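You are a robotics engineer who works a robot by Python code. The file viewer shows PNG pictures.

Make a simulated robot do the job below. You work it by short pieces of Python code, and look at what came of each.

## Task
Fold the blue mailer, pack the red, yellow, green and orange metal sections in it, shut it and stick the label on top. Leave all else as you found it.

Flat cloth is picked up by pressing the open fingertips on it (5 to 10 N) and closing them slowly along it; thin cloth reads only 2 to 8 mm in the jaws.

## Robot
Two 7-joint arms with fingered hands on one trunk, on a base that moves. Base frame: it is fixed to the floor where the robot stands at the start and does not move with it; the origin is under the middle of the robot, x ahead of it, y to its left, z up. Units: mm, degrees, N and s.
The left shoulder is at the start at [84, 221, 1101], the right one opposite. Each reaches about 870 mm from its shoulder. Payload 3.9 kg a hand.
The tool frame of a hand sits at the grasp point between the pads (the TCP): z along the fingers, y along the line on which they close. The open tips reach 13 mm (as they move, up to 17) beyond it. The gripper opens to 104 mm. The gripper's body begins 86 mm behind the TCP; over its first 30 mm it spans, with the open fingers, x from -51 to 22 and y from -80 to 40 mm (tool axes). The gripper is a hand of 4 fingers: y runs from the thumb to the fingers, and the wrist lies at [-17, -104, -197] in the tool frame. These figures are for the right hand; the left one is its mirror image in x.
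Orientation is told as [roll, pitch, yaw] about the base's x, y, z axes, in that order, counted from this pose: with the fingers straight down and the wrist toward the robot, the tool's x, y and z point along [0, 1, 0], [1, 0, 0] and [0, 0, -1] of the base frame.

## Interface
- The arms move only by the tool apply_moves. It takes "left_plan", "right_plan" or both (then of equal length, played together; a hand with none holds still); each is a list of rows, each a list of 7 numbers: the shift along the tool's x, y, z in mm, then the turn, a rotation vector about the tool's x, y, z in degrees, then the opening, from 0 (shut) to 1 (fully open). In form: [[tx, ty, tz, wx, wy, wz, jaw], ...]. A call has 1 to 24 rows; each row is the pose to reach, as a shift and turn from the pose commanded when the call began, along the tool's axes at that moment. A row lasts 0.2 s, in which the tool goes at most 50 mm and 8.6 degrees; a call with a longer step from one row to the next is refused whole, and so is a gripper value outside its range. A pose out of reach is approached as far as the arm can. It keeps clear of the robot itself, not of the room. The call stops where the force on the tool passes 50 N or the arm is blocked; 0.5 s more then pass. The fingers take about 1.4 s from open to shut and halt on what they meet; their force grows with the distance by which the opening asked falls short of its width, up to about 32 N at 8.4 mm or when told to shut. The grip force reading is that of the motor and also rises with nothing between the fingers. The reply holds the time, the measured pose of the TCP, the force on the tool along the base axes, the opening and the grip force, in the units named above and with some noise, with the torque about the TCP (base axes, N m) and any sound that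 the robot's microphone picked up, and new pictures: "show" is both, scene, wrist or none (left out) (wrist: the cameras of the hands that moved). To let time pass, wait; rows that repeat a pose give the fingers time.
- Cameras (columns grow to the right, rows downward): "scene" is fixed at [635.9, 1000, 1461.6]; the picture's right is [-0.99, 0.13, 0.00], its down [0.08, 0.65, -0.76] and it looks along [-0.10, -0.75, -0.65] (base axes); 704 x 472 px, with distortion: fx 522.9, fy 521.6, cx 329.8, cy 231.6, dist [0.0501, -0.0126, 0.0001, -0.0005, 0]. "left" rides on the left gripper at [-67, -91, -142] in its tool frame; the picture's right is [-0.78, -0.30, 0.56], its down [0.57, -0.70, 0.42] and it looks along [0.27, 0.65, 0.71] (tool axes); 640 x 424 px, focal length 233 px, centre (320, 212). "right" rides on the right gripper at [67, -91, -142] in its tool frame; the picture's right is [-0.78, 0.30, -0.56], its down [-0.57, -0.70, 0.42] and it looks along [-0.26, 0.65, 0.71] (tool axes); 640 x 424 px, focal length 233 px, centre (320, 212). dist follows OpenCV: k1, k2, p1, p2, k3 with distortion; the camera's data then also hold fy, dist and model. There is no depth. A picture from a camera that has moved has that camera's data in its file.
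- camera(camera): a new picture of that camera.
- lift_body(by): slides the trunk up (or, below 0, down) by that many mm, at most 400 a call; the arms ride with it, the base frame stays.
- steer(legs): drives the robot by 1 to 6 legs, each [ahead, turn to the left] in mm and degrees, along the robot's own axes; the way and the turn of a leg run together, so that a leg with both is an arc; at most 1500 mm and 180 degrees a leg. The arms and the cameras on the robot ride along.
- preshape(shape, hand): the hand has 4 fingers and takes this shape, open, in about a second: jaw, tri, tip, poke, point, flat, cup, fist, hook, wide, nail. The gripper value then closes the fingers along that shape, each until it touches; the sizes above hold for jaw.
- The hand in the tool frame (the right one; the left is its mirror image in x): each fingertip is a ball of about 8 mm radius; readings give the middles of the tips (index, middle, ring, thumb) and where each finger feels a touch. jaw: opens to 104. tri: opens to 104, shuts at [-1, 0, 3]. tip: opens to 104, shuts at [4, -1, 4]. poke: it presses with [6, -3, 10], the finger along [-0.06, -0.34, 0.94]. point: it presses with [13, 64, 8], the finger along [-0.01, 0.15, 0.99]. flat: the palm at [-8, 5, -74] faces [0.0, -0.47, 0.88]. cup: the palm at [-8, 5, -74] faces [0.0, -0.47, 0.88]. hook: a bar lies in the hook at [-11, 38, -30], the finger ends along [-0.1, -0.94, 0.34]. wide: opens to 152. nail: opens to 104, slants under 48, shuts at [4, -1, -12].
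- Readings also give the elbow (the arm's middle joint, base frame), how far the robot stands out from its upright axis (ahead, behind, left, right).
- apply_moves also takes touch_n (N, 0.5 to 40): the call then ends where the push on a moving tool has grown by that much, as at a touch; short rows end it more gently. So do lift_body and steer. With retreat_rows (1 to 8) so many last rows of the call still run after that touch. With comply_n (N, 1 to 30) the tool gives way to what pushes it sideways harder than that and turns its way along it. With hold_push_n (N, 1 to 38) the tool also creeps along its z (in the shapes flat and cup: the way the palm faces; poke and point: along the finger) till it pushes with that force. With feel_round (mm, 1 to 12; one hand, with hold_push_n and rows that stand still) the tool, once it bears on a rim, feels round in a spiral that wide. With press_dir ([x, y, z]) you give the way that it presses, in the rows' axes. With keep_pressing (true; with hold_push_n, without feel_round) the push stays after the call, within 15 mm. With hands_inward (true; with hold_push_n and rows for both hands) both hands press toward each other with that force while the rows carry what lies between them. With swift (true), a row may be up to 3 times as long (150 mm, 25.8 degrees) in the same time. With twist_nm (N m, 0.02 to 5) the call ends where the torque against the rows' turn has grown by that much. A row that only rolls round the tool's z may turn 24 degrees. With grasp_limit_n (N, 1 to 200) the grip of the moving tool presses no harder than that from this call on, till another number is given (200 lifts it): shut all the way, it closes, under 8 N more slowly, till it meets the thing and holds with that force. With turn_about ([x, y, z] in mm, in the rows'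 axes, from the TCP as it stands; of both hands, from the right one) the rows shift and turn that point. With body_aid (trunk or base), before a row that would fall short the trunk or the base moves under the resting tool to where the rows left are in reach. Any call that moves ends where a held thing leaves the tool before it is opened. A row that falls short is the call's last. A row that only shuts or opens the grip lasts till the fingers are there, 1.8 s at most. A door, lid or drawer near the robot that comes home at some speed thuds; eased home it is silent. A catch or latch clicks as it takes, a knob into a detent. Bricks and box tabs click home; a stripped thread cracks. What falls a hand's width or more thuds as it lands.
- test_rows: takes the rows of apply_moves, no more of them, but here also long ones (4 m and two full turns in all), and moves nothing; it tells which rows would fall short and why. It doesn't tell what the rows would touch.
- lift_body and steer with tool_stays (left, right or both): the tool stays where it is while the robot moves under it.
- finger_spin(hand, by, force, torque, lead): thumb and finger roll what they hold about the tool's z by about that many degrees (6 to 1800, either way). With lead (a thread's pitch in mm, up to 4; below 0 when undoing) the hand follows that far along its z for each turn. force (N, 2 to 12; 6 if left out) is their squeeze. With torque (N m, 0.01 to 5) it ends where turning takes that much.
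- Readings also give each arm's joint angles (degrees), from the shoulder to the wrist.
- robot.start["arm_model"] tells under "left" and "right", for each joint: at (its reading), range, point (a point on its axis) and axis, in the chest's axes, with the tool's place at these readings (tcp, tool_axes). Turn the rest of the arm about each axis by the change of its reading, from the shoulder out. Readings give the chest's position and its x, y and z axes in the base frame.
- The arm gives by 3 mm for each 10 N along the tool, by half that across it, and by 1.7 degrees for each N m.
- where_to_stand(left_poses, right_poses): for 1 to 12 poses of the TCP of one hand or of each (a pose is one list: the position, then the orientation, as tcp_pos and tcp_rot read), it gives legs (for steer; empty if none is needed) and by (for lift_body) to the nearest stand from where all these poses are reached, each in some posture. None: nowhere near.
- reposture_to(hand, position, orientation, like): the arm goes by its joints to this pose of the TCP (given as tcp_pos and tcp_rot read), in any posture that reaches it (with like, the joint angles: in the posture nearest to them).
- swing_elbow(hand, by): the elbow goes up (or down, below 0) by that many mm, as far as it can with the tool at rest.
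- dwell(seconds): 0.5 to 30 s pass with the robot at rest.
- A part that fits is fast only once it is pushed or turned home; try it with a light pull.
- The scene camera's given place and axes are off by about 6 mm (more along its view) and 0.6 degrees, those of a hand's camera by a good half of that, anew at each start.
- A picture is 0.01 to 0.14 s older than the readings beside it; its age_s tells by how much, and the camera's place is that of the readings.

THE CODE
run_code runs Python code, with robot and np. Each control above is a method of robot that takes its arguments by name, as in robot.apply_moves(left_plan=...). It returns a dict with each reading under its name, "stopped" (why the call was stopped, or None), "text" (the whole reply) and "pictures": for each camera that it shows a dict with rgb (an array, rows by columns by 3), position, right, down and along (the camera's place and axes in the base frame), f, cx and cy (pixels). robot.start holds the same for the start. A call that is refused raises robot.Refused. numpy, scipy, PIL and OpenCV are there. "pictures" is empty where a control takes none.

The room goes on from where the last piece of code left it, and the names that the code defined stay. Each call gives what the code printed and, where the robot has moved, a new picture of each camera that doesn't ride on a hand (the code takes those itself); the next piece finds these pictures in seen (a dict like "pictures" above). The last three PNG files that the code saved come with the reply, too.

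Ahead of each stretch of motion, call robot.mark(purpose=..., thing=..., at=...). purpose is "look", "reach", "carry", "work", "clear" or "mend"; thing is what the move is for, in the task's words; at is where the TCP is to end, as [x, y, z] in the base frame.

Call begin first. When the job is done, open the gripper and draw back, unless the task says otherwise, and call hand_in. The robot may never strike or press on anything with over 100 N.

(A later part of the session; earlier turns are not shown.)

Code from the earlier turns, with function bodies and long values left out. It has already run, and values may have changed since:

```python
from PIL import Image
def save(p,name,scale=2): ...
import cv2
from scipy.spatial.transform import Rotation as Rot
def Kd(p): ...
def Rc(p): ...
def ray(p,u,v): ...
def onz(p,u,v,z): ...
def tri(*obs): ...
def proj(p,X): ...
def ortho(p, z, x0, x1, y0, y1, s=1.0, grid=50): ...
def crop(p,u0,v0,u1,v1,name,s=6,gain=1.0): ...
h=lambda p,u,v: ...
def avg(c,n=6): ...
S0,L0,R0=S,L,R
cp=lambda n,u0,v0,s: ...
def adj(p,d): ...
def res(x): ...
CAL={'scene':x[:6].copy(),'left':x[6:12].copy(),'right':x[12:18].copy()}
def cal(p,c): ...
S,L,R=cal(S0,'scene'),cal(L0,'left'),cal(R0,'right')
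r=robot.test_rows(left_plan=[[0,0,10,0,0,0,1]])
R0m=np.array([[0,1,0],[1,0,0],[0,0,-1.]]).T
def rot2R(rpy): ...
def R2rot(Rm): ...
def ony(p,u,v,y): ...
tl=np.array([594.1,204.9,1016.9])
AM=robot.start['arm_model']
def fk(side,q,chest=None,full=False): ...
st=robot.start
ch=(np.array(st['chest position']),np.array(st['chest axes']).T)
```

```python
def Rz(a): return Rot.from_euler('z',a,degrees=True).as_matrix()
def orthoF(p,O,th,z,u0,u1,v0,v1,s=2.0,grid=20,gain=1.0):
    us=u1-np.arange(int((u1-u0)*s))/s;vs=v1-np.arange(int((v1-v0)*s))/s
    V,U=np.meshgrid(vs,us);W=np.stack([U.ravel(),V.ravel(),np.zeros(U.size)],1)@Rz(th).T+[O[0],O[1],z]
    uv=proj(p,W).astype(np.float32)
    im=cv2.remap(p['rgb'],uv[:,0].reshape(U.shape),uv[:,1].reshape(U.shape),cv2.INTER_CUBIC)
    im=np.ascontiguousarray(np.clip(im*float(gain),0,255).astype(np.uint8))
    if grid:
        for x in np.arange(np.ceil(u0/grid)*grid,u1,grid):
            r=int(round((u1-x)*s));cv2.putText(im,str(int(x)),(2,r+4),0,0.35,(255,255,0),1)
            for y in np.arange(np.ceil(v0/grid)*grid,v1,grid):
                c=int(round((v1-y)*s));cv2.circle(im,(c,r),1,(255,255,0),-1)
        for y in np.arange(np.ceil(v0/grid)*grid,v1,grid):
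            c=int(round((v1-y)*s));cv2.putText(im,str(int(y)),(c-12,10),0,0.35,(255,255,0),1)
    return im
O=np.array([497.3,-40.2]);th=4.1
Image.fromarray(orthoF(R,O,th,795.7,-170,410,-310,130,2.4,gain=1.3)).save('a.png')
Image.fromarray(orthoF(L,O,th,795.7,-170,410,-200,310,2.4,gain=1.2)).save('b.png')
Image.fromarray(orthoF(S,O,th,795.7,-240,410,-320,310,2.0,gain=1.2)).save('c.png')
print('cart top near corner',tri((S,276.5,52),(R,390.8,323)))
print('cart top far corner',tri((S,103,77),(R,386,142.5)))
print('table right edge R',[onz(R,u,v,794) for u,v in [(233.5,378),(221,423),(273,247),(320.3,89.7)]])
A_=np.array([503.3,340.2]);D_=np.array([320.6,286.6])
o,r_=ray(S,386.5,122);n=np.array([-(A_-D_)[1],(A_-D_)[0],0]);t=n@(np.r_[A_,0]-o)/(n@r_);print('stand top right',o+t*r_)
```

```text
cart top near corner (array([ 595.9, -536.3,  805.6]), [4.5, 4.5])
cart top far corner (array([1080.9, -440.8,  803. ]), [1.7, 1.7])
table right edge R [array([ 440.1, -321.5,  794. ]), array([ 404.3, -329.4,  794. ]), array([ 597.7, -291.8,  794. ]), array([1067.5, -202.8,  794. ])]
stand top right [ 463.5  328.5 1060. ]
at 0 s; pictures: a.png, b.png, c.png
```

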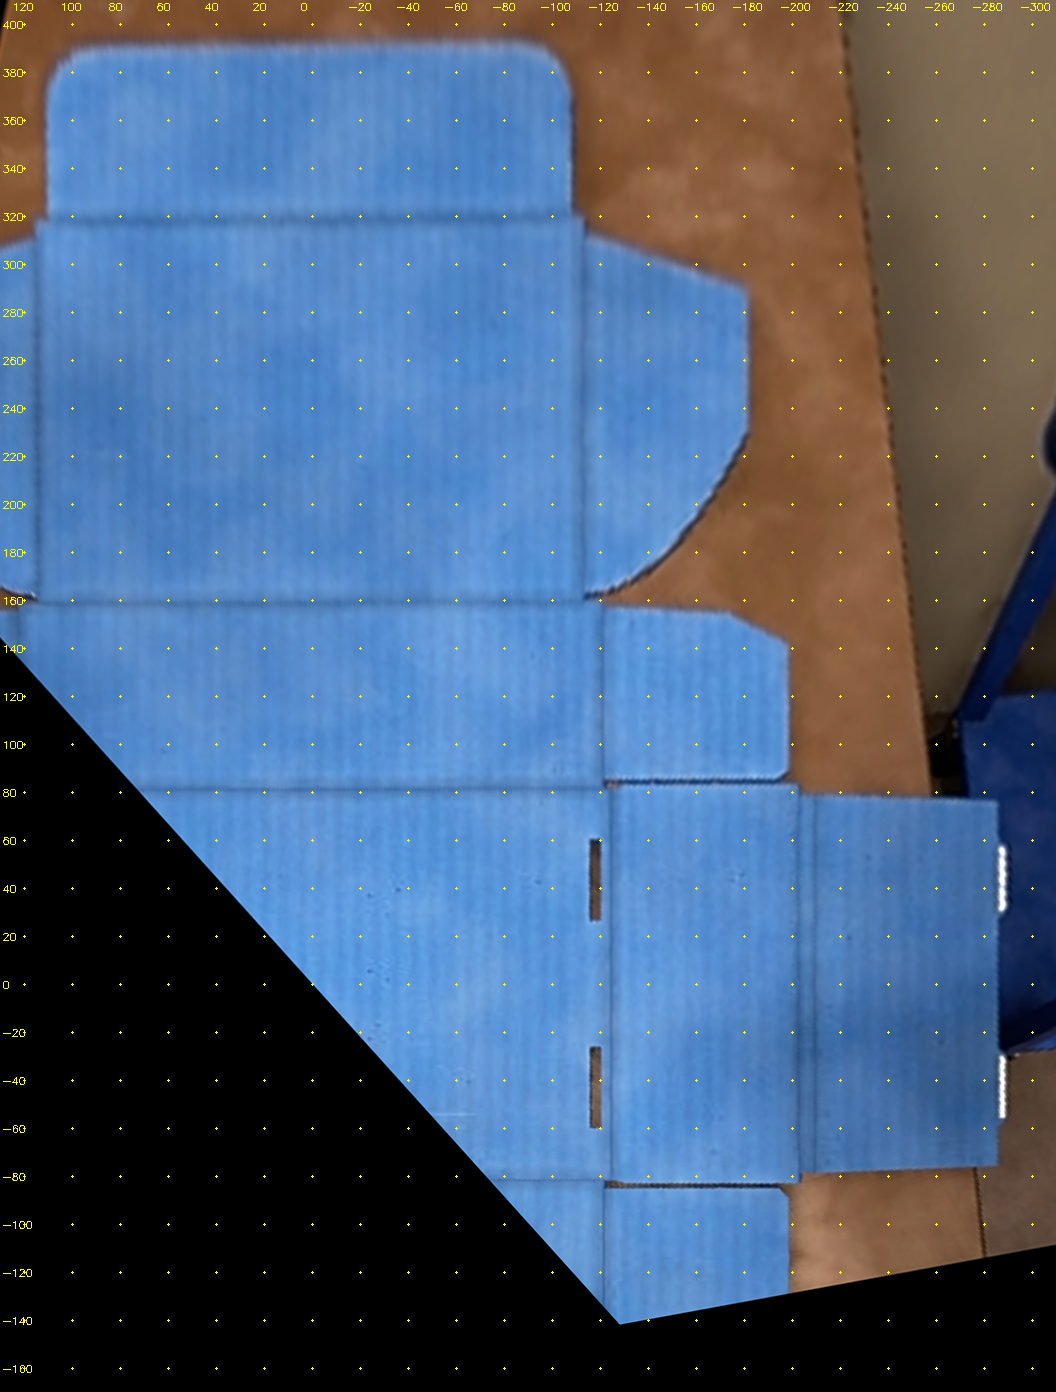

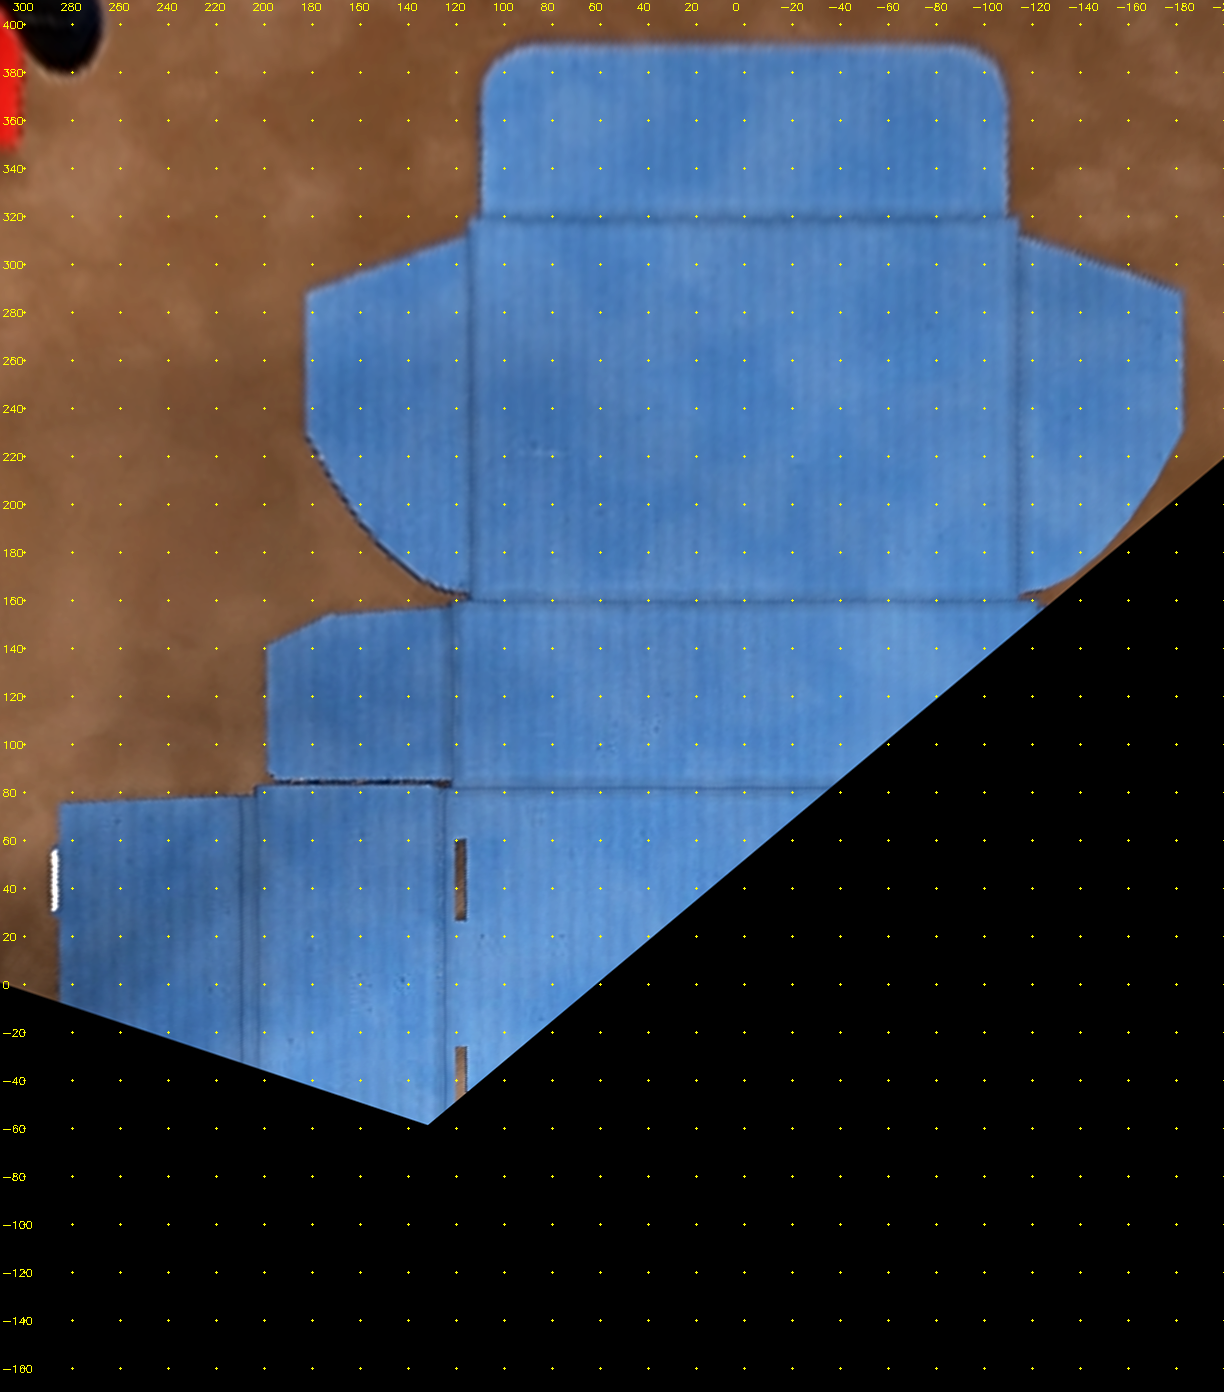

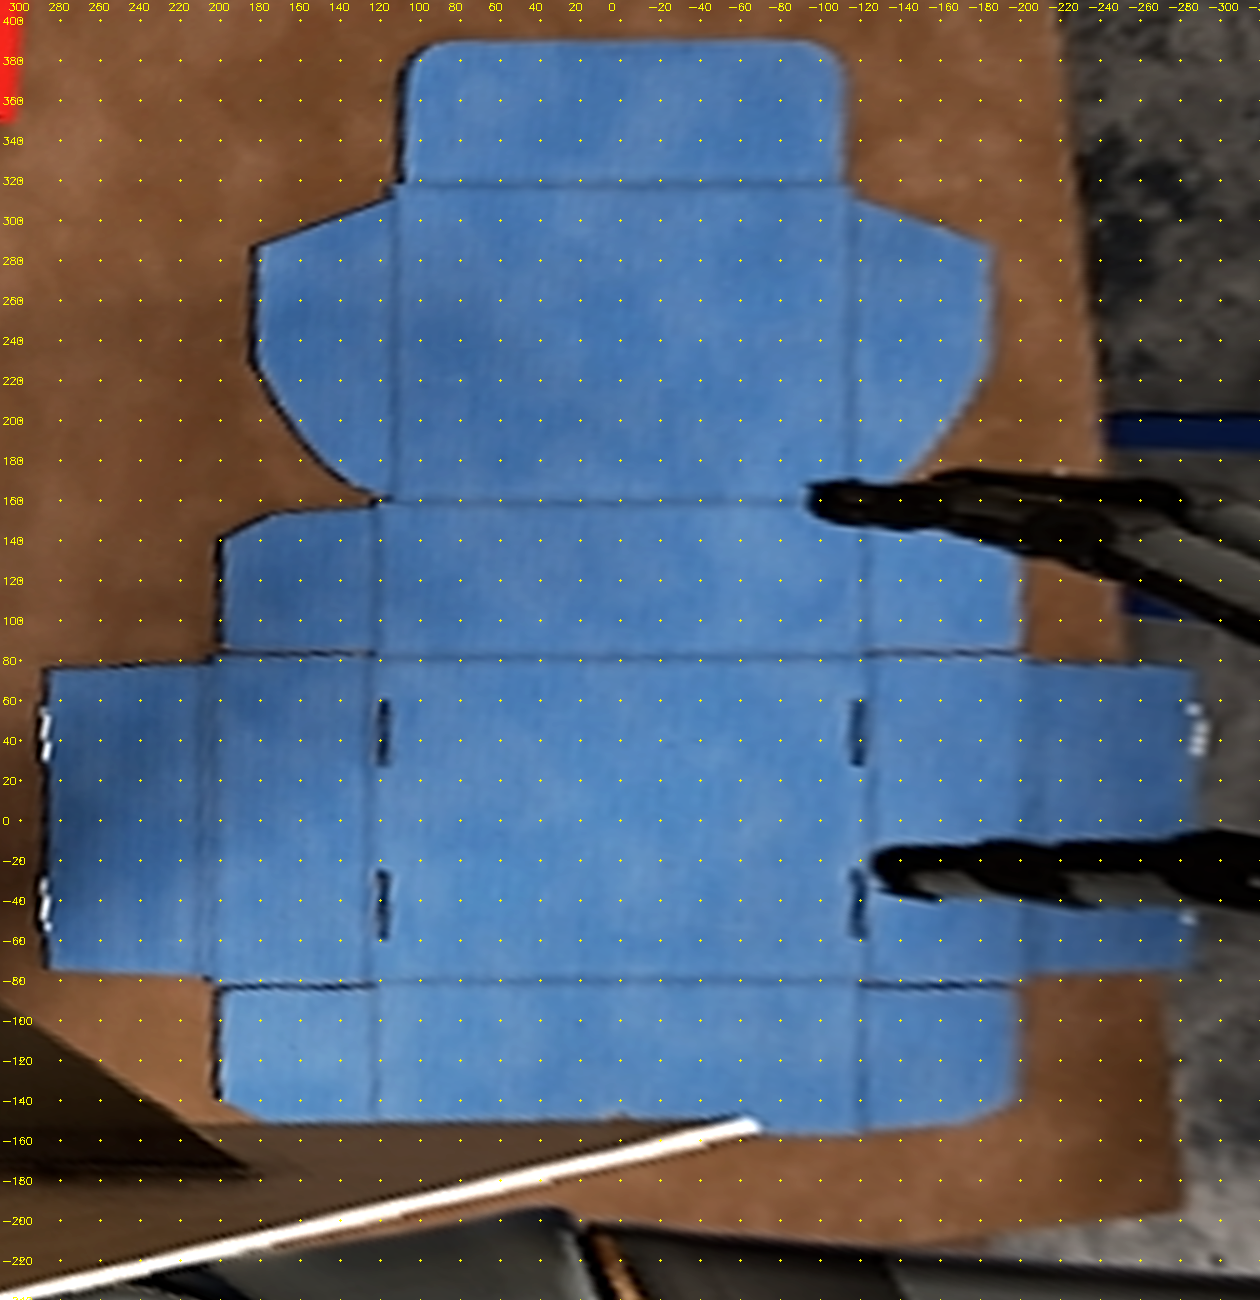

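```python
from scipy.interpolate import CubicSpline,PchipInterpolator
from scipy.spatial.transform import Slerp,RotationSpline
ST=dict(robot.start); JAW={'left':1.0,'right':1.0}; LOG=[]
def upd(r):
    ST.update({k:v for k,v in r.items() if k!='pictures'}); LOG.append({k:v for k,v in r.items() if k!='pictures'}); return r
def pose(s): return np.array(ST[s+'_tcp_pos'],float),rot2R(ST[s+'_tcp_rot'])
def tips(s):
    p,Rm=pose(s); return np.array(ST[s+'_fingertips'])@Rm.T+p
def brief(r,sides=('left','right')):
    print('t',r.get('clock'),'stopped:',r.get('stopped'))
    for s in sides:
        print(' ',s,r[s+'_tcp_pos'],r[s+'_tcp_rot'],'F',r[s+'_ft_force'],'M',r[s+'_moment'],'w',r[s+'_grip_width'],'gf',r[s+'_finger_force'],'elb',r[s+'_elbow'],'q',r[s+'_joint angles'])
    known=('tcp_pos','tcp_rot','ft_force','moment','grip_width','finger_force','shape','fingertips','joint angles','elbow')
    for k,v in r.items():
        if k in('text','stopped','clock','pictures','trunk travel left (down, up)','stands out','chest position','chest axes','robot x, y, heading') or any(k in('left_'+a,'right_'+a) for a in known): continue
        print('  *',k,':',v)
def dense(start,wps,n=400,smooth=True):
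    pts=[start]+list(wps)
    Pp=np.array([w[0] for w in pts],float);Rs=Rot.from_matrix(np.array([w[1] for w in pts]));J=np.array([w[2] for w in pts],float)
    d=np.maximum(np.linalg.norm(np.diff(Pp,axis=0),axis=1),np.degrees((Rs[:-1].inv()*Rs[1:]).magnitude())*3)
    d=np.maximum(d,np.abs(np.diff(J))*60);d=np.maximum(d,1e-3)
    t=np.r_[0,np.cumsum(d)];tt=np.linspace(0,t[-1],n)
    if smooth and len(pts)>2:
        p=PchipInterpolator(t,Pp)(tt)
    else: p=np.stack([np.interp(tt,t,Pp[:,i]) for i in range(3)],1)
    return p,Slerp(t,Rs)(tt),np.interp(tt,t,J)
def cost(D,v,w):
    p,Rs,J=D
    c=np.maximum(np.linalg.norm(np.diff(p,axis=0),axis=1)/v,np.degrees((Rs[:-1].inv()*Rs[1:]).magnitude())/w)
    c=np.maximum(c,np.abs(np.diff(J))/0.15)
    return np.r_[0,np.cumsum(np.maximum(c,1e-7))]
def ease(n):
    k=np.ones(n)
    if n>=4: k[0]=k[-1]=0.5
    if n>=8: k[0]=k[-1]=0.35;k[1]=k[-2]=0.75
    return np.cumsum(k)/k.sum(),k.sum()
def plan(left=None,right=None,v=40,w=7.5,smooth=True,nmin=1,starts=None):
    out={};Ds={};tot=0
    for s,wp in(('left',left),('right',right)):
        if wp is None: continue
        s0=(starts or {}).get(s) or (*pose(s),JAW[s]);Ds[s]=(s0,dense(s0,wp,n=1500,smooth=smooth));tot=max(tot,cost(Ds[s][1],v,w)[-1])
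    n=max(nmin,int(np.ceil(tot)))
    while ease(n)[1]<tot: n+=1
    f=ease(n)[0]
    for s,(s0,D) in Ds.items():
        c=cost(D,v,w);idx=np.clip(np.searchsorted(c,f*c[-1]-1e-9),0,len(c)-1);idx[-1]=len(c)-1
        out[s]=[s0]+[(D[0][i],D[1][i].as_matrix(),float(D[2][i])) for i in idx]
    return out
def torows(seq):
    p0,Rm0,_=seq[0]
    return [[*map(float,Rm0.T@(p-p0)),*map(float,Rot.from_matrix(Rm0.T@Rm).as_rotvec(degrees=True)),float(np.clip(j,0,1))] for p,Rm,j in seq[1:]]
def run(pl,quiet=False,**kw):
    n=len(next(iter(pl.values())))-1;k=int(np.ceil(n/24));m=int(np.ceil(n/k));i=0
    while i<n:
        args={s+'_plan':torows(seq[i:i+m+1]) for s,seq in pl.items()}
        r=upd(robot.apply_moves(**args,**kw))
        for s,seq in pl.items(): JAW[s]=seq[min(i+m,n)][2]
        i+=m
        if r['stopped']: break
    if not quiet: brief(r,tuple(pl))
    return r
def go(left=None,right=None,v=40,w=7.5,smooth=True,nmin=1,quiet=False,**kw): return run(plan(left,right,v,w,smooth,nmin),quiet,**kw)
def test(pl):
    args={}
    for s,seq in pl.items():
        idx=np.unique(np.linspace(0,len(seq)-1,min(25,len(seq))).round().astype(int));args[s+'_plan']=torows([seq[i] for i in idx])
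    r=robot.test_rows(**args);print(r['text']);return r
def shot(c,n=1): return cal(avg(c,n),c)
robot.mark(purpose='reach',thing='blue mailer',at=[481,44,820])
r=upd(robot.lift_body(by=150,tool_stays='both'));brief(r)
r=upd(robot.preshape(shape='flat',hand='right'));print(r['text'])
save(shot('right'),'a.png')
```

```text
t 2.8 stopped: None
  left [593.7, 204.8, 1018.8] [0.0, 0.0, 0.0] F [0.0, 0.2, -0.5] M [0.01, 0.01, 0.01] w 103.7 gf 0.0 elb [221.1, 340.4, 1024.6] q [24.1, 28.0, -16.9, 114.6, 18.9, -93.0, 31.7]
  right [525.3, -292.2, 959.5] [0.0, 0.0, 0.1] F [0.8, 0.1, -1.0] M [0.04, -0.02, 0.01] w 103.5 gf 0.0 elb [113.2, -363.3, 994.4] q [2.6, 30.2, -5.8, 124.4, 20.5, -84.5, 21.6]
clock: 3.7
left_tcp_pos: [593.9, 204.9, 1019.3]
left_tcp_rot: [0.0, 0.0, 0.0]
left_ft_force: [-0.2, -0.1, 0.2]
left_moment: [0.03, 0.01, 0.0]
left_grip_width: 103.7
left_finger_force: 0.1
left_shape: jaw
left_fingertips: [[-12.2, 58.9, 2.6], [11.5, 59.9, 4.1], [35.4, 60.0, -0.2], [-0.3, -60.1, 1.0]]
left_joint angles: [24.2, 28.0, -16.8, 114.6, 18.9, -93.1, 31.7]
left_elbow: [221.1, 340.4, 1024.6]
right_tcp_pos: [525.2, -291.9, 959.6]
right_tcp_rot: [0.0, 0.0, 0.1]
right_ft_force: [0.0, -0.2, 0.2]
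right_moment: [-0.01, 0.0, -0.01]
right_grip_width: 0.0
right_finger_force: 0.0
right_shape: flat
right_fingertips: [[16.0, 91.9, -17.3], [-10.9, 102.8, -16.0], [-38.0, 93.6, -19.6], [49.2, 52.4, -44.6]]
right_joint angles: [2.6, 30.2, -5.8, 124.4, 20.5, -84.6, 21.7]
right_elbow: [114.4, -364.3, 998.3]
trunk travel left (down, up): [-698.0, 242.0]
robot x, y, heading: [0.6, 2.1, 0.1]
stands out: [671.0, 235.0, 413.0, 438.0]
chest position: [1.1, -0.7, 1249.6]
chest axes: [[1.0, 0.0, -0.0002], [0.0, 1.0, 0.0], [0.0002, 0.0, 1.0]]
at 4 s; pictures: scene, a.png
```

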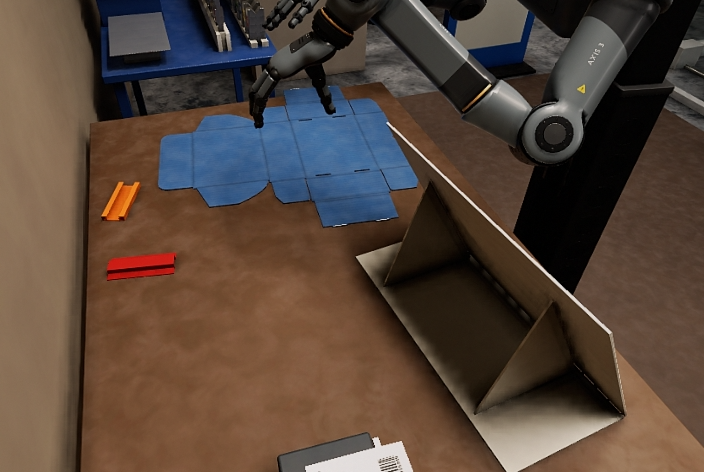

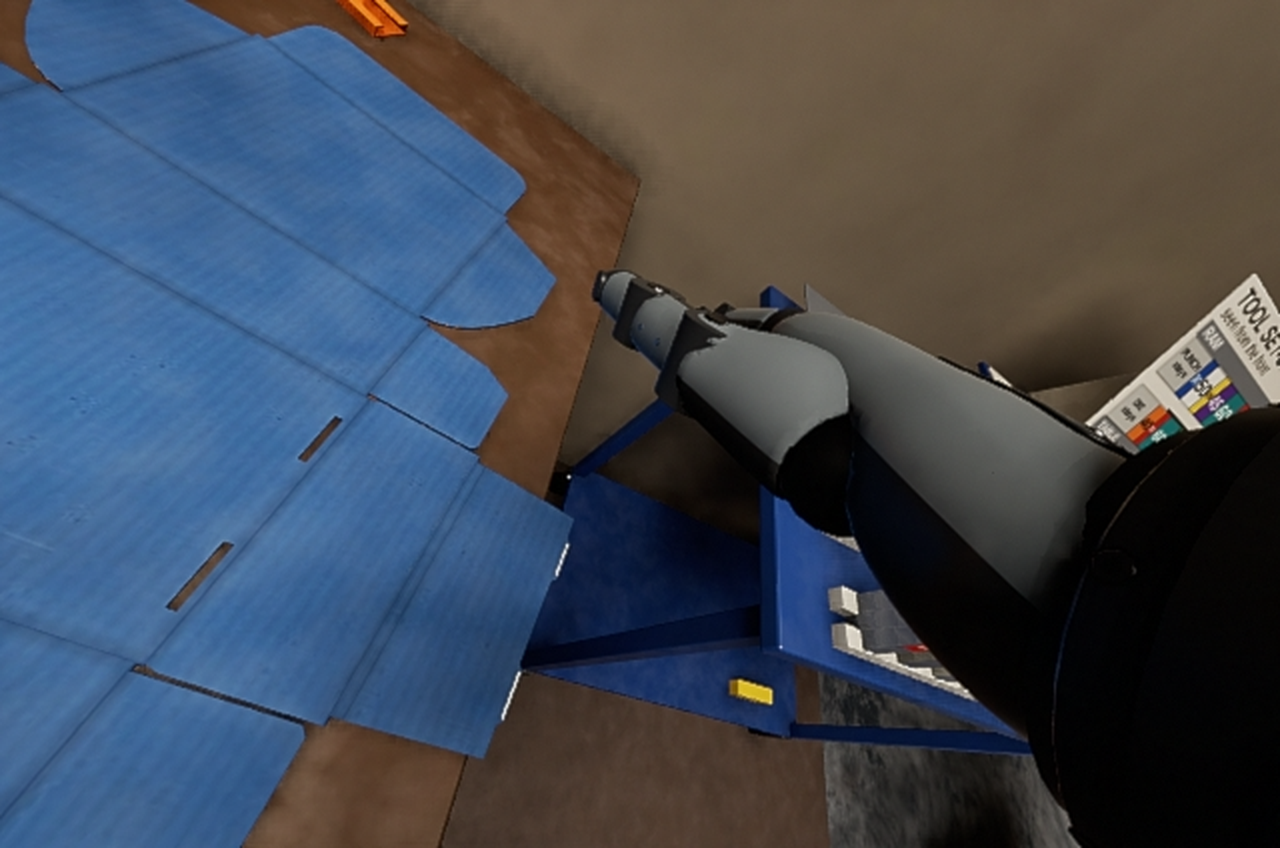

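```python
ZB=795.7
class Fr:
    def __init__(s,x,y,th,z=None): s.o=np.array([x,y,ZB if z is None else z],float);s.th=th;s.R=Rz(th)
    def w(s,p): return np.array(p,float)@s.R.T+s.o
    def l(s,p): return (np.array(p,float)-s.o)@s.R
    def __repr__(s): return 'Fr(%.1f,%.1f,%.2f,%.1f)'%(s.o[0],s.o[1],s.th,s.o[2])
def Rx(a): return Rot.from_euler('x',a,degrees=True).as_matrix()
def Ry(a): return Rot.from_euler('y',a,degrees=True).as_matrix()
def ori(yaw,up=0,roll=0): return Rz(yaw)@Ry(-up)@Rx(roll)@R0m   # up: nose up
def hinge(P,pt,ax,a): return (P-pt)@Rot.from_rotvec(np.array(ax,float)*np.radians(a)).as_matrix().T+pt
def P3(l): return np.array([[a,b,0.] for a,b in l])
def box(a):
    g=lambda k,d=0:a.get(k,d);out={}
    out['base']=P3([(-81.5,-124.5),(-81.5,124.5),(81.5,124.5),(81.5,-124.5)])
    fr=lambda P:hinge(P,np.array([-81.5,0,0]),[0,1,0],g('F'))
    bk=lambda P:hinge(P,np.array([81.5,0,0]),[0,-1,0],g('B'))
    ld=lambda P:bk(hinge(P,np.array([159.5,0,0]),[0,-1,0],g('lid')))
    out['F']=fr(P3([(-81.5,-121.5),(-157,-121.5),(-157,121.5),(-81.5,121.5)]))
    out['B']=bk(P3([(81.5,-121.5),(159.5,-121.5),(159.5,121.5),(81.5,121.5)]))
    out['lid']=ld(P3([(159.5,-114),(319,-114),(319,114),(159.5,114)]))
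    out['T']=ld(hinge(P3([(319,-109),(372,-109),(386,-103),(392,-89),(392,89),(386,103),(372,109),(319,109)]),np.array([319.,0,0]),[0,-1,0],g('T')))
    for n,s in(('L',1),('R',-1)):
        sd=lambda P,v,ang:hinge(P,np.array([0,s*v,0.]),[s,0,0],ang)
        ear=lambda k:P3([(k*85,s*121.5),(k*85,s*195),(k*89,s*198.5),(k*141,s*198.5),(k*154,s*174),(k*157,s*121.5)])
        out['eF'+n]=fr(sd(ear(-1),121.5,g('eF'+n)));out['eB'+n]=bk(sd(ear(1),121.5,g('eB'+n)))
        out['d'+n]=ld(sd(P3([(161,s*114),(165,s*131),(176,s*146),(200,s*165),(230,s*182),(289,s*182),(312,s*114)]),114,g('d'+n)))
        o=lambda P:sd(P,124.5,g('o'+n));st=lambda P:o(sd(P,202.5,g('s'+n,g('i'+n)/2)))
        out['o'+n]=o(P3([(-83,s*124.5),(-83,s*202.5),(83,s*202.5),(83,s*124.5)]))
        out['s'+n]=st(P3([(-78,s*202.5),(-78,s*209.5),(78,s*209.5),(78,s*202.5)]))
        out['i'+n]=st(sd(P3([(-78,s*209.5),(-76,s*285.5),(76,s*285.5),(78,s*209.5)]),209.5,g('i'+n)-g('s'+n,g('i'+n)/2)))
    return out
def seg(a,b,r0,r1,n=None):
    a=np.array(a,float);b=np.array(b,float);n=n or max(2,int(np.linalg.norm(b-a)/5)+1);t=np.linspace(0,1,n)[:,None]
    return np.c_[a+(b-a)*t,r0+(r1-r0)*t]
MCP=np.array([[12,28,-80.],[-11,34,-84],[-35,28,-85]]);FL=[90,97,92.5]
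def handmodel(side,tp):
    tp=np.array(tp,float).copy()
    if side=='left': tp[:,0]*=-1
    parts={}
    for i,nm in enumerate(['index','middle','ring']):
        l=np.array([51.5,24.8,15.7])/92*FL[i];d=tp[i]-MCP[i];D=np.hypot(d[1],d[2])
        bs=np.linspace(0,2.0,200);e=l[0]+l[1]*np.exp(-1j*bs)+l[2]*np.exp(-1.48j*bs);k=np.argmin(abs(abs(e)-D))
        a0=np.arctan2(d[1],d[2])-np.angle(e[k]);c=np.cumsum(l*np.exp(1j*(a0-np.array([0,1,1.48])*bs[k])))
        J=[MCP[i]]+[MCP[i]+[d[0]*f,z.imag,z.real] for z,f in zip(c[:2],(.55,.83))]+[tp[i]]
        parts[nm]=np.r_[seg(J[0],J[1],11,10),seg(J[1],J[2],10,9),seg(J[2],J[3],9,8)]
    cm=np.array([8,-32,-98.]);mid=cm+(tp[3]-cm)*.48
    if tp[3][0]<20: mid=np.array([2,min(-38,-38+(tp[3][1]+9)*.14),-52.])
    parts['thumb']=np.r_[seg(cm,mid,17,13),seg(mid,tp[3],11,8.5)]
    parts['palm']=np.concatenate([seg([x*.7-5,-50,-118],m,17,13) for x,m in zip((10,-11,-35),MCP)])
    parts['wrist']=seg([-17,-62,-141],[-17,-104,-197],33,45)
    parts['cam']=np.array([[67,-91,-142,25.]])
    if side=='left':
        for k in parts: parts[k]=parts[k]*[-1,1,1,1]
    return parts
def place(parts,p,Rm): return {k:np.c_[v[:,:3]@Rm.T+p,v[:,3]] for k,v in parts.items()}
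def pdist(Sph,poly):
    n=np.cross(poly[1]-poly[0],poly[2]-poly[1]);n/=np.linalg.norm(n);X=Sph[:,:3];h=(X-poly[0])@n
    ins=np.ones(len(X),bool);dm=np.full(len(X),1e9)
    for a,b in zip(poly,np.roll(poly,-1,0)):
        e=b-a;ins&=np.cross(e,X-a)@n>=0;t=np.clip((X-a)@e/(e@e),0,1);dm=np.minimum(dm,np.linalg.norm(X-a-t[:,None]*e,axis=1))
    return np.where(ins,abs(h),dm)-Sph[:,3]
TC=np.array([322.5,-343.]);TF=Fr(322.5,-343,10.7,794)
def tabledist(Sph):
    q=TF.l(Sph[:,:3]);d=np.stack([-q[:,0],-q[:,1],np.maximum(q[:,2],-40-q[:,2])],1)
    return np.where((d>0).any(1),np.linalg.norm(np.maximum(d,0),axis=1),d.max(1))-Sph[:,3]
def clear(parts,p,Rm,F,ang,lim=6,skip=()):
    H=place(parts,p,Rm);B={k:F.w(v) for k,v in box(ang).items() if k not in skip};o=[]
    for hk,Sph in H.items():
        d=tabledist(Sph).min()
        if d<lim:o.append((hk,'table',round(d,1)))
        for bk,poly in B.items():
            d=pdist(Sph,poly).min()
            if d<lim:o.append((hk,bk,round(d,1)))
    return ' '.join('%s-%s:%.0f'%x for x in o)
def overlay(p,F,ang,name,s=2,roi=None,gain=1.2,extra=None):
    im=cv2.resize(np.clip(p['rgb']*float(gain),0,255).astype(np.uint8),None,fx=s,fy=s,interpolation=cv2.INTER_CUBIC)
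    polys=[F.w(v) for v in box(ang).values()] if ang is not None else []
    for poly in polys+(extra or []):
        for a,b in zip(poly,np.roll(poly,-1,0)):
            uv=(proj(p,np.linspace(a,b,12))+.5)*s
            for q0,q1 in zip(uv[:-1],uv[1:]):
                if max(abs(q0).max(),abs(q1).max())<8000: cv2.line(im,tuple(q0.astype(int)),tuple(q1.astype(int)),(255,255,0),1,cv2.LINE_AA)
    if roi: im=im[roi[1]*s:roi[3]*s,roi[0]*s:roi[2]*s]
    Image.fromarray(im).save(name)
def at(F,pt,Rl,tool): # pose that puts tool point at pt (frame F), Rl orientation in F
    Rm=F.R@Rl;return F.w(pt)-Rm@np.array(tool,float),Rm
F0=Fr(497.3,-40.2,4.1)
c=TF.w([120,128,0]);F1=Fr(c[0],c[1],-9.5);print(F1)
FLAT=np.array(ST['right_fingertips']);HF=handmodel('right',FLAT);MID=FLAT[1]
JAWL=np.array(ST['left_fingertips']);HJL=handmodel('left',JAWL)
Rh=ori(-80,-1.0,0)
pl0=(*at(F0,[-10,85,22],Rh,[0,0,0]),1.0)
pl1=(*at(F1,[-10,85,12],Rh,[0,0,0]),1.0)
Rf=ori(25,8)
pr1=(*at(F1,[-185,-85,60],Rf,MID),1.0);pr2=(*at(F1,[-185,-85,-15],Rf,MID),1.0);pr3=(*at(F1,[-135,-70,-38],Rf,MID),1.0)
print(pl0[0],R2rot(pl0[1]),pr2[0],R2rot(pr2[1]))
for q in(pr1,pr2,pr3):print('c',clear(HF,q[0],q[1],F1,{},15))
test(plan(left=[pl0,pl1],right=[pr1,pr2,pr3]))
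```

```text
Fr(416.6,-194.9,-9.50,795.7)
[481.2  43.9 817.7] [  0.    1.  -75.9] [ 121.3 -264.4  750.5] [ 0.  -8.  15.5]
c 
c 
c middle-F:2 ring-F:2 ring-eFR:5
right hand would fall short: row 6, 7, 8, 9, 10, 11, 12 (row 6: joint 2, 4 at its end (1 is at the shoulder); short by 26.0 mm and 1.0 degrees; another posture of the arm reaches the last pose; with body_aid the robot looks for a place from which the rows are in reach)
left fingertips at the last pose, as now bent (base frame): [[409.0, -169.0, 801.0], [432.0, -170.0, 800.0], [456.0, -170.0, 804.0], [420.0, -50.0, 805.0]]
right fingertips at the last pose, as now bent (base frame): [[253.0, -218.0, 755.0], [272.0, -241.0, 754.0], [269.0, -270.0, 757.0], [203.0, -198.0, 776.0]]
at 4 s; pictures: scene
```

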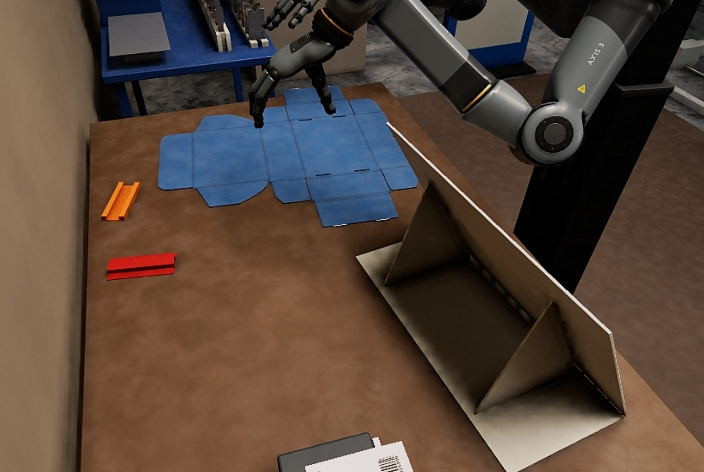

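```python
def chest(): return (np.array(ST['chest position']),np.array(ST['chest axes']).T)
def ikstep(side,q,p,Rm,ch,it=30):
    q=np.array(q,float);rg=np.array(AM[side]['range'])
    for _ in range(it):
        t,Rt,pts,axs=fk(side,q,ch,True)
        e=np.r_[p-t,200*Rot.from_matrix(Rm@Rt.T).as_rotvec()]
        if np.linalg.norm(e)<.2:break
        J=np.r_[np.cross(axs,t-pts).T,200*axs.T]
        dq=J.T@np.linalg.solve(J@J.T+100*np.eye(6),e*min(1,40/np.linalg.norm(e)))
        q=np.clip(q+np.degrees(dq),rg[:,0],rg[:,1])
    return q,np.linalg.norm(e),pts
def simarm(side,seq,every=2,ch=None):
    q=ST[side+'_joint angles']
    for i,(p,Rm,_) in enumerate(seq):
        q,e,pts=ikstep(side,q,p,Rm,ch or chest())
        if i%every==0 or i==len(seq)-1: print(i,p,'q',q.round(0),'e %.0f'%e,'elb',pts[3].round(0),'wr',pts[5].round(0))
for yaw,up in[(35,5),(45,5)]:
    Rf=ori(yaw,up)
    pr0=(*at(F1,[-40,-215,75],ori(yaw,0),MID),1.0)
    pr1=(*at(F1,[-180,-125,15],Rf,MID),1.0);pr2=(*at(F1,[-185,-100,-20],Rf,MID),1.0);pr3=(*at(F1,[-137,-60,-42],Rf,MID),1.0)
    pl=plan(left=[pl0,pl1],right=[pr0,pr1,pr2,pr3]);test(pl);simarm('right',pl['right'])
    for q in(pr0,pr1,pr2,pr3):print('c',clear(HF,q[0],q[1],F1,{},15))
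simarm('left',pl['left'])
```

```text
every row is in reach
left fingertips at the last pose, as now bent (base frame): [[409.0, -169.0, 801.0], [432.0, -170.0, 800.0], [456.0, -170.0, 804.0], [420.0, -50.0, 805.0]]
right fingertips at the last pose, as now bent (base frame): [[249.0, -211.0, 751.0], [271.0, -231.0, 750.0], [274.0, -259.0, 753.0], [198.0, -200.0, 775.0]]
0 [ 525.2 -291.9  959.6] q [  3.  30.  -6. 125.  21. -85.  22.] e 0 elb [ 115. -367.  996.] wr [ 421. -309. 1156.]
2 [ 495.9 -323.9  951. ] q [ -5.  32.   0. 128.  26. -82.  16.] e 0 elb [  77. -377.  999.] wr [ 392. -345. 1148.]
4 [ 437.3 -374.6  932.3] q [-18.  33.  12. 133.  37. -77.   3.] e 0 elb [   6. -384. 1012.] wr [ 336. -405. 1129.]
6 [ 371.3 -411.7  908.7] q [-32.  31.  21. 135.  50. -71. -13.] e 0 elb [ -62. -374. 1032.] wr [ 273. -452. 1105.]
8 [ 299.6 -431.2  879.6] q [-44.  28.  28. 135.  62. -67. -31.] e 0 elb [-120. -352. 1060.] wr [ 207. -483. 1076.]
10 [ 227.2 -431.8  847.5] q [-54.  23.  31. 134.  72. -64. -49.] e 0 elb [-164. -317. 1087.] wr [ 138. -493. 1043.]
12 [ 164.7 -389.4  823.9] q [-66.  12.  27. 138.  74. -60. -62.] e 0 elb [-201. -252. 1118.] wr [  70. -453. 1016.]
14 [ 123.9 -329.8  792.2] q [-66. -14.  25. 139.  66. -71. -81.] e 1 elb [-168. -124. 1094.] wr [  23. -397.  980.]
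16 [ 136.  -280.9  736.9] q [-65. -21.  16. 133.  57. -66. -87.] e 0 elb [-146.  -93. 1086.] wr [  34. -348.  924.]
18 [ 175.8 -265.2  728.8] q [-60. -22.  12. 132.  49. -64. -83.] e 0 elb [-129.  -90. 1070.] wr [  74. -333.  916.]
c 
c 
c 
c middle-F:2 ring-F:-2 ring-eFR:4
every row is in reach
left fingertips at the last pose, as now bent (base frame): [[409.0, -169.0, 801.0], [432.0, -170.0, 800.0], [456.0, -170.0, 804.0], [420.0, -50.0, 805.0]]
right fingertips at the last pose, as now bent (base frame): [[246.0, -216.0, 751.0], [271.0, -231.0, 750.0], [279.0, -258.0, 753.0], [194.0, -213.0, 775.0]]
0 [ 525.2 -291.9  959.6] q [  3.  30.  -6. 125.  21. -85.  22.] e 0 elb [ 115. -367.  996.] wr [ 421. -309. 1156.]
2 [ 499.3 -323.9  951.7] q [ -4.  32.   0. 128.  27. -82.  15.] e 0 elb [  81. -378. 1000.] wr [ 396. -346. 1148.]
4 [ 447.8 -375.8  934.9] q [-16.  34.  12. 131.  39. -77.   1.] e 0 elb [  18. -389. 1012.] wr [ 347. -409. 1131.]
6 [ 388.6 -417.4  913.4] q [-28.  34.  22. 131.  53. -73. -16.] e 0 elb [ -41. -387. 1031.] wr [ 293. -464. 1110.]
8 [ 323.  -443.1  886.8] q [-38.  32.  30. 130.  67. -72. -35.] e 0 elb [ -91. -375. 1052.] wr [ 236. -503. 1083.]
10 [ 254.6 -451.2  856.1] q [-47.  29.  33. 128.  77. -72. -55.] e 0 elb [-130. -356. 1073.] wr [ 179. -525. 1053.]
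12 [ 190.9 -422.4  831.3] q [-57.  20.  32. 132.  79. -69. -66.] e 0 elb [-173. -302. 1092.] wr [ 110. -501. 1024.]
14 [ 142.9 -370.2  807.3] q [-66.  10.  26. 136.  78. -65. -75.] e 0 elb [-200. -242. 1115.] wr [  57. -452.  997.]
16 [ 129.2 -318.5  757.6] q [-66.  -1.  18. 133.  69. -65. -84.] e 0 elb [-189. -185. 1099.] wr [  40. -403.  944.]
18 [ 170.8 -285.3  729.8] q [-60.  -3.  10. 130.  59. -61. -80.] e 0 elb [-169. -178. 1073.] wr [  82. -369.  916.]
19 [ 183.1 -281.3  728.8] q [-58.  -3.   9. 130.  57. -61. -78.] e 0 elb [-164. -179. 1066.] wr [  94. -365.  916.]
c 
c ring-eFR:14
c 
c middle-F:-0 ring-F:-8 ring-eFR:-6
0 [ 593.9  204.9 1019.3] q [ 24.  28. -17. 115.  19. -94.  32.] e 0 elb [ 223.  340. 1024.] wr [ 489.  222. 1216.]
2 [583.2 195.3 990.9] q [ 20.  29. -18. 116.  21. -88.  26.] e 0 elb [ 203.  345. 1015.] wr [ 482.  224. 1188.]
4 [564.2 175.  943.4] q [ 15.  30. -20. 117.  26. -80.  16.] e 0 elb [ 175.  352. 1006.] wr [ 472.  225. 1140.]
6 [545.4 150.9 901. ] q [ 12.  31. -23. 115.  31. -73.   6.] e 0 elb [ 159.  357. 1003.] wr [ 466.  219. 1098.]
8 [526.9 123.6 865.7] q [ 11.  32. -27. 113.  37. -69.  -5.] e 0 elb [ 155.  360. 1003.] wr [ 465.  207. 1063.]
10 [508.8  93.8 838.9] q [ 12.  32. -32. 111.  44. -66. -16.] e 0 elb [ 161.  358. 1004.] wr [ 466.  188. 1037.]
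12 [491.   62.2 822.2] q [ 15.  31. -36. 108.  50. -66. -26.] e 0 elb [ 175.  353. 1006.] wr [ 470.  163. 1020.]
14 [468.4  17.4 814.4] q [ 18.  29. -42. 107.  51. -67. -31.] e 0 elb [ 188.  336. 1003.] wr [ 465.  120. 1013.]
16 [443.6 -44.  809.4] q [ 21.  23. -48. 104.  48. -67. -30.] e 0 elb [200. 305. 996.] wr [ 450.   58. 1008.]
18 [424.4 -98.8 807.7] q [ 24.  16. -53. 100.  46. -67. -29.] e 0 elb [213. 271. 994.] wr [ 439.    3. 1006.]
19 [ 420.8 -109.5  807.7] q [ 25.  15. -54.  99.  45. -67. -29.] e 0 elb [215. 264. 994.] wr [ 437.   -8. 1006.]
at 4 s; pictures: scene
```

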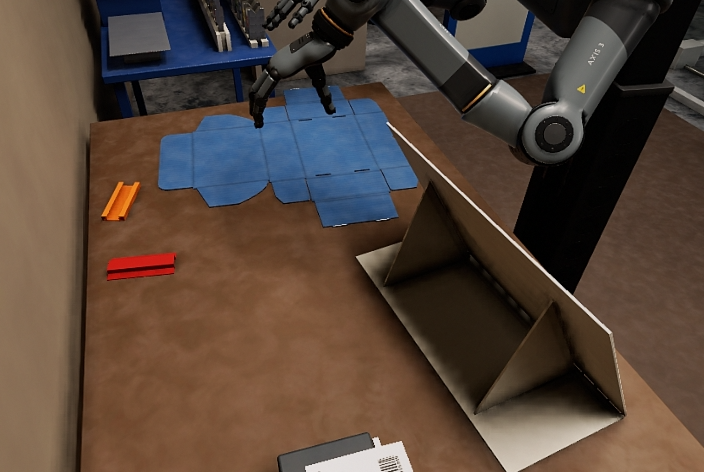

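```python
Rf=ori(45,5)
pr0=(*at(F1,[-40,-205,85],ori(40,0),MID),1.0)
pr1=(*at(F1,[-170,-135,35],Rf,MID),1.0)
robot.mark(purpose='reach',thing='blue mailer',at=[481,44,818])
r=go(left=[pl0],right=[pr0,pr1])
L1,R1=shot('left',3),shot('right',3)
tabpoly=[TF.w([[0,0,0],[760,0,0],[760,1500,0],[0,1500,0]])]
overlay(L1,F0,{},'a.png',extra=tabpoly);overlay(R1,F0,{},'b.png',extra=tabpoly)
```

```text
t 8.1 stopped: None
  left [479.7, 42.3, 815.9] [0.0, 1.0, -75.6] F [0.0, 0.3, 0.9] M [0.02, -0.01, 0.01] w 103.7 gf 0.2 elb [181.1, 344.0, 1003.1] q [16.8, 29.6, -38.7, 106.1, 51.9, -66.8, -31.4]
  right [138.2, -347.4, 803.6] [0.0, -4.9, 35.5] F [0.3, -0.2, 0.8] M [-0.03, -0.02, 0.0] w 0.0 gf 0.1 elb [-199.6, -213.6, 1108.5] q [-66.2, 4.6, 24.2, 136.7, 75.3, -67.1, -78.7]
  * left joints allow a turn about the tool's z of : [170.0, -100.0]
  * right joints allow a turn about the tool's z of : [10.0, -190.0]
at 8 s; pictures: scene, a.png, b.png
```

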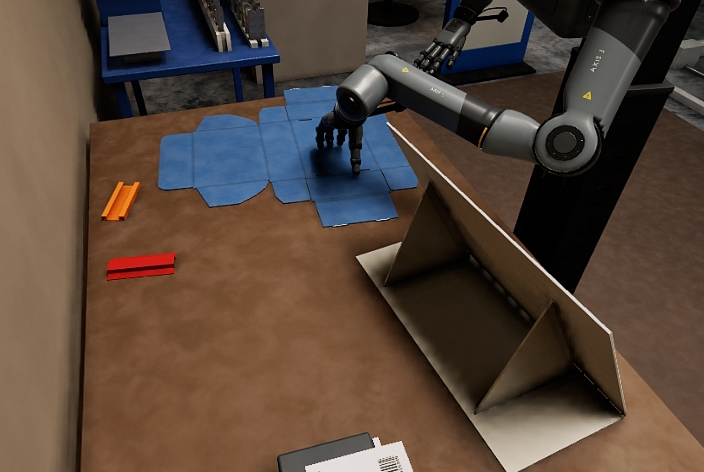

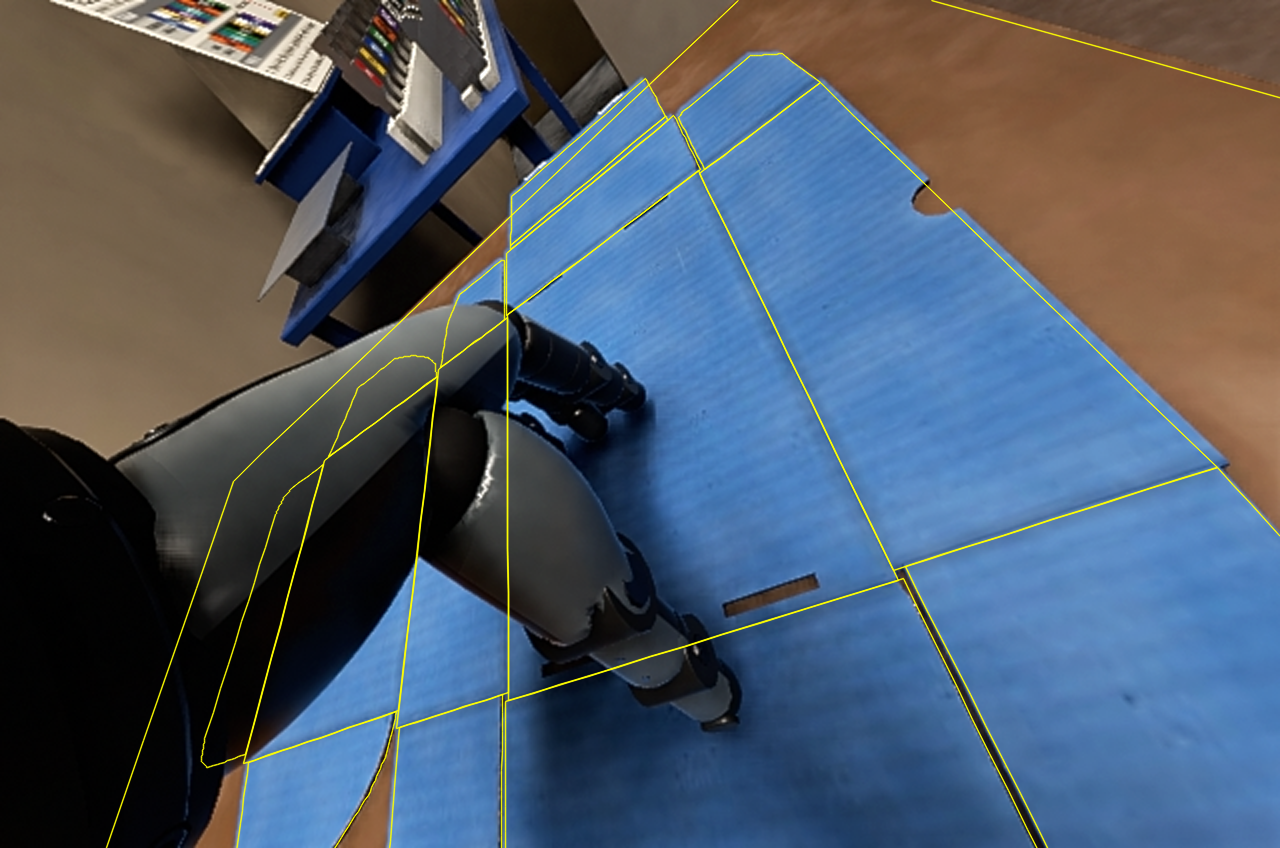

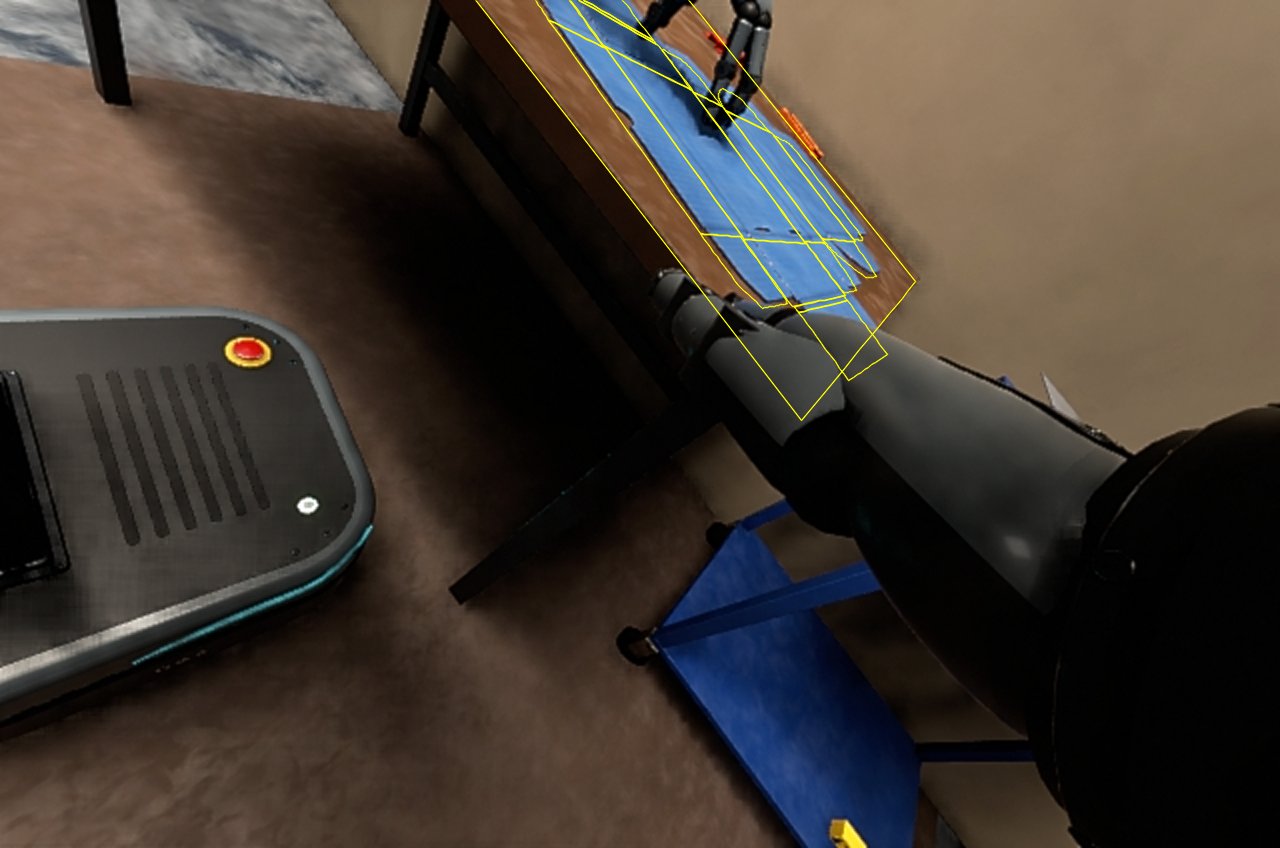

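```python
robot.mark(purpose='work',thing='blue mailer',at=[480,42,806])
r=upd(robot.apply_moves(left_plan=[[0,0,4,0,0,0,1],[0,0,6,0,0,0,1],[0,0,6,0,0,0,1],[0,0,6,0,0,0,1],[0,0,6,0,0,0,1]],hold_push_n=8,keep_pressing=True))
print(r['text']);print(tips('left'))
```

```text
clock: 9.3
left_tcp_pos: [480.3, 43.4, 809.0]
left_tcp_rot: [0.4, -0.2, -75.9]
left_ft_force: [-1.6, 2.3, 9.0]
left_mean force: [-1.6, 2.04, 9.44]
left_still pressing with: 8
left_moment: [-0.49, -0.18, -0.05]
left_grip_width: 103.3
left_finger_force: 0.2
left_shape: jaw
left_fingertips: [[-12.2, 58.9, 2.6], [11.2, 60.5, 3.1], [35.4, 60.0, -0.2], [-0.3, -60.1, 1.0]]
left_touch: [-, [8.6, 62.9, 11.7], -, -]
left_joint angles: [16.2, 29.6, -38.7, 105.2, 52.3, -65.0, -32.9]
left_elbow: [177.3, 344.5, 1002.3]
right_tcp_pos: [136.2, -349.0, 802.6]
right_tcp_rot: [-0.1, -5.0, 35.5]
right_ft_force: [-0.3, 0.1, 0.7]
right_mean force: [0.21, -0.21, -0.14]
right_moment: [0.01, -0.03, 0.04]
right_grip_width: 0.0
right_finger_force: 0.1
right_shape: flat
right_fingertips: [[16.9, 96.2, -24.7], [-11.2, 106.1, -19.4], [-39.8, 96.6, -24.1], [39.9, 56.0, -47.0]]
right_joint angles: [-66.2, 4.6, 24.2, 136.6, 75.2, -67.0, -78.7]
right_elbow: [-196.1, -211.4, 1104.5]
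left joints allow a turn about the tool's z of: [170.0, -100.0]
trunk travel left (down, up): [-698.0, 242.0]
robot x, y, heading: [0.6, 2.1, 0.1]
stands out: [540.0, 275.0, 421.0, 489.0]
chest position: [-1.0, 0.7, 1248.4]
chest axes: [[1.0, 0.0002, 0.0012], [-0.0002, 1.0, -0.0002], [-0.0012, 0.0002, 1.0]]
[[482.8 -16.7 806.5]
 [505.9 -12.6 806.2]
 [529.2  -6.2 809.7]
 [465.4 101.6 807.8]]
at 9 s; pictures: scene
```

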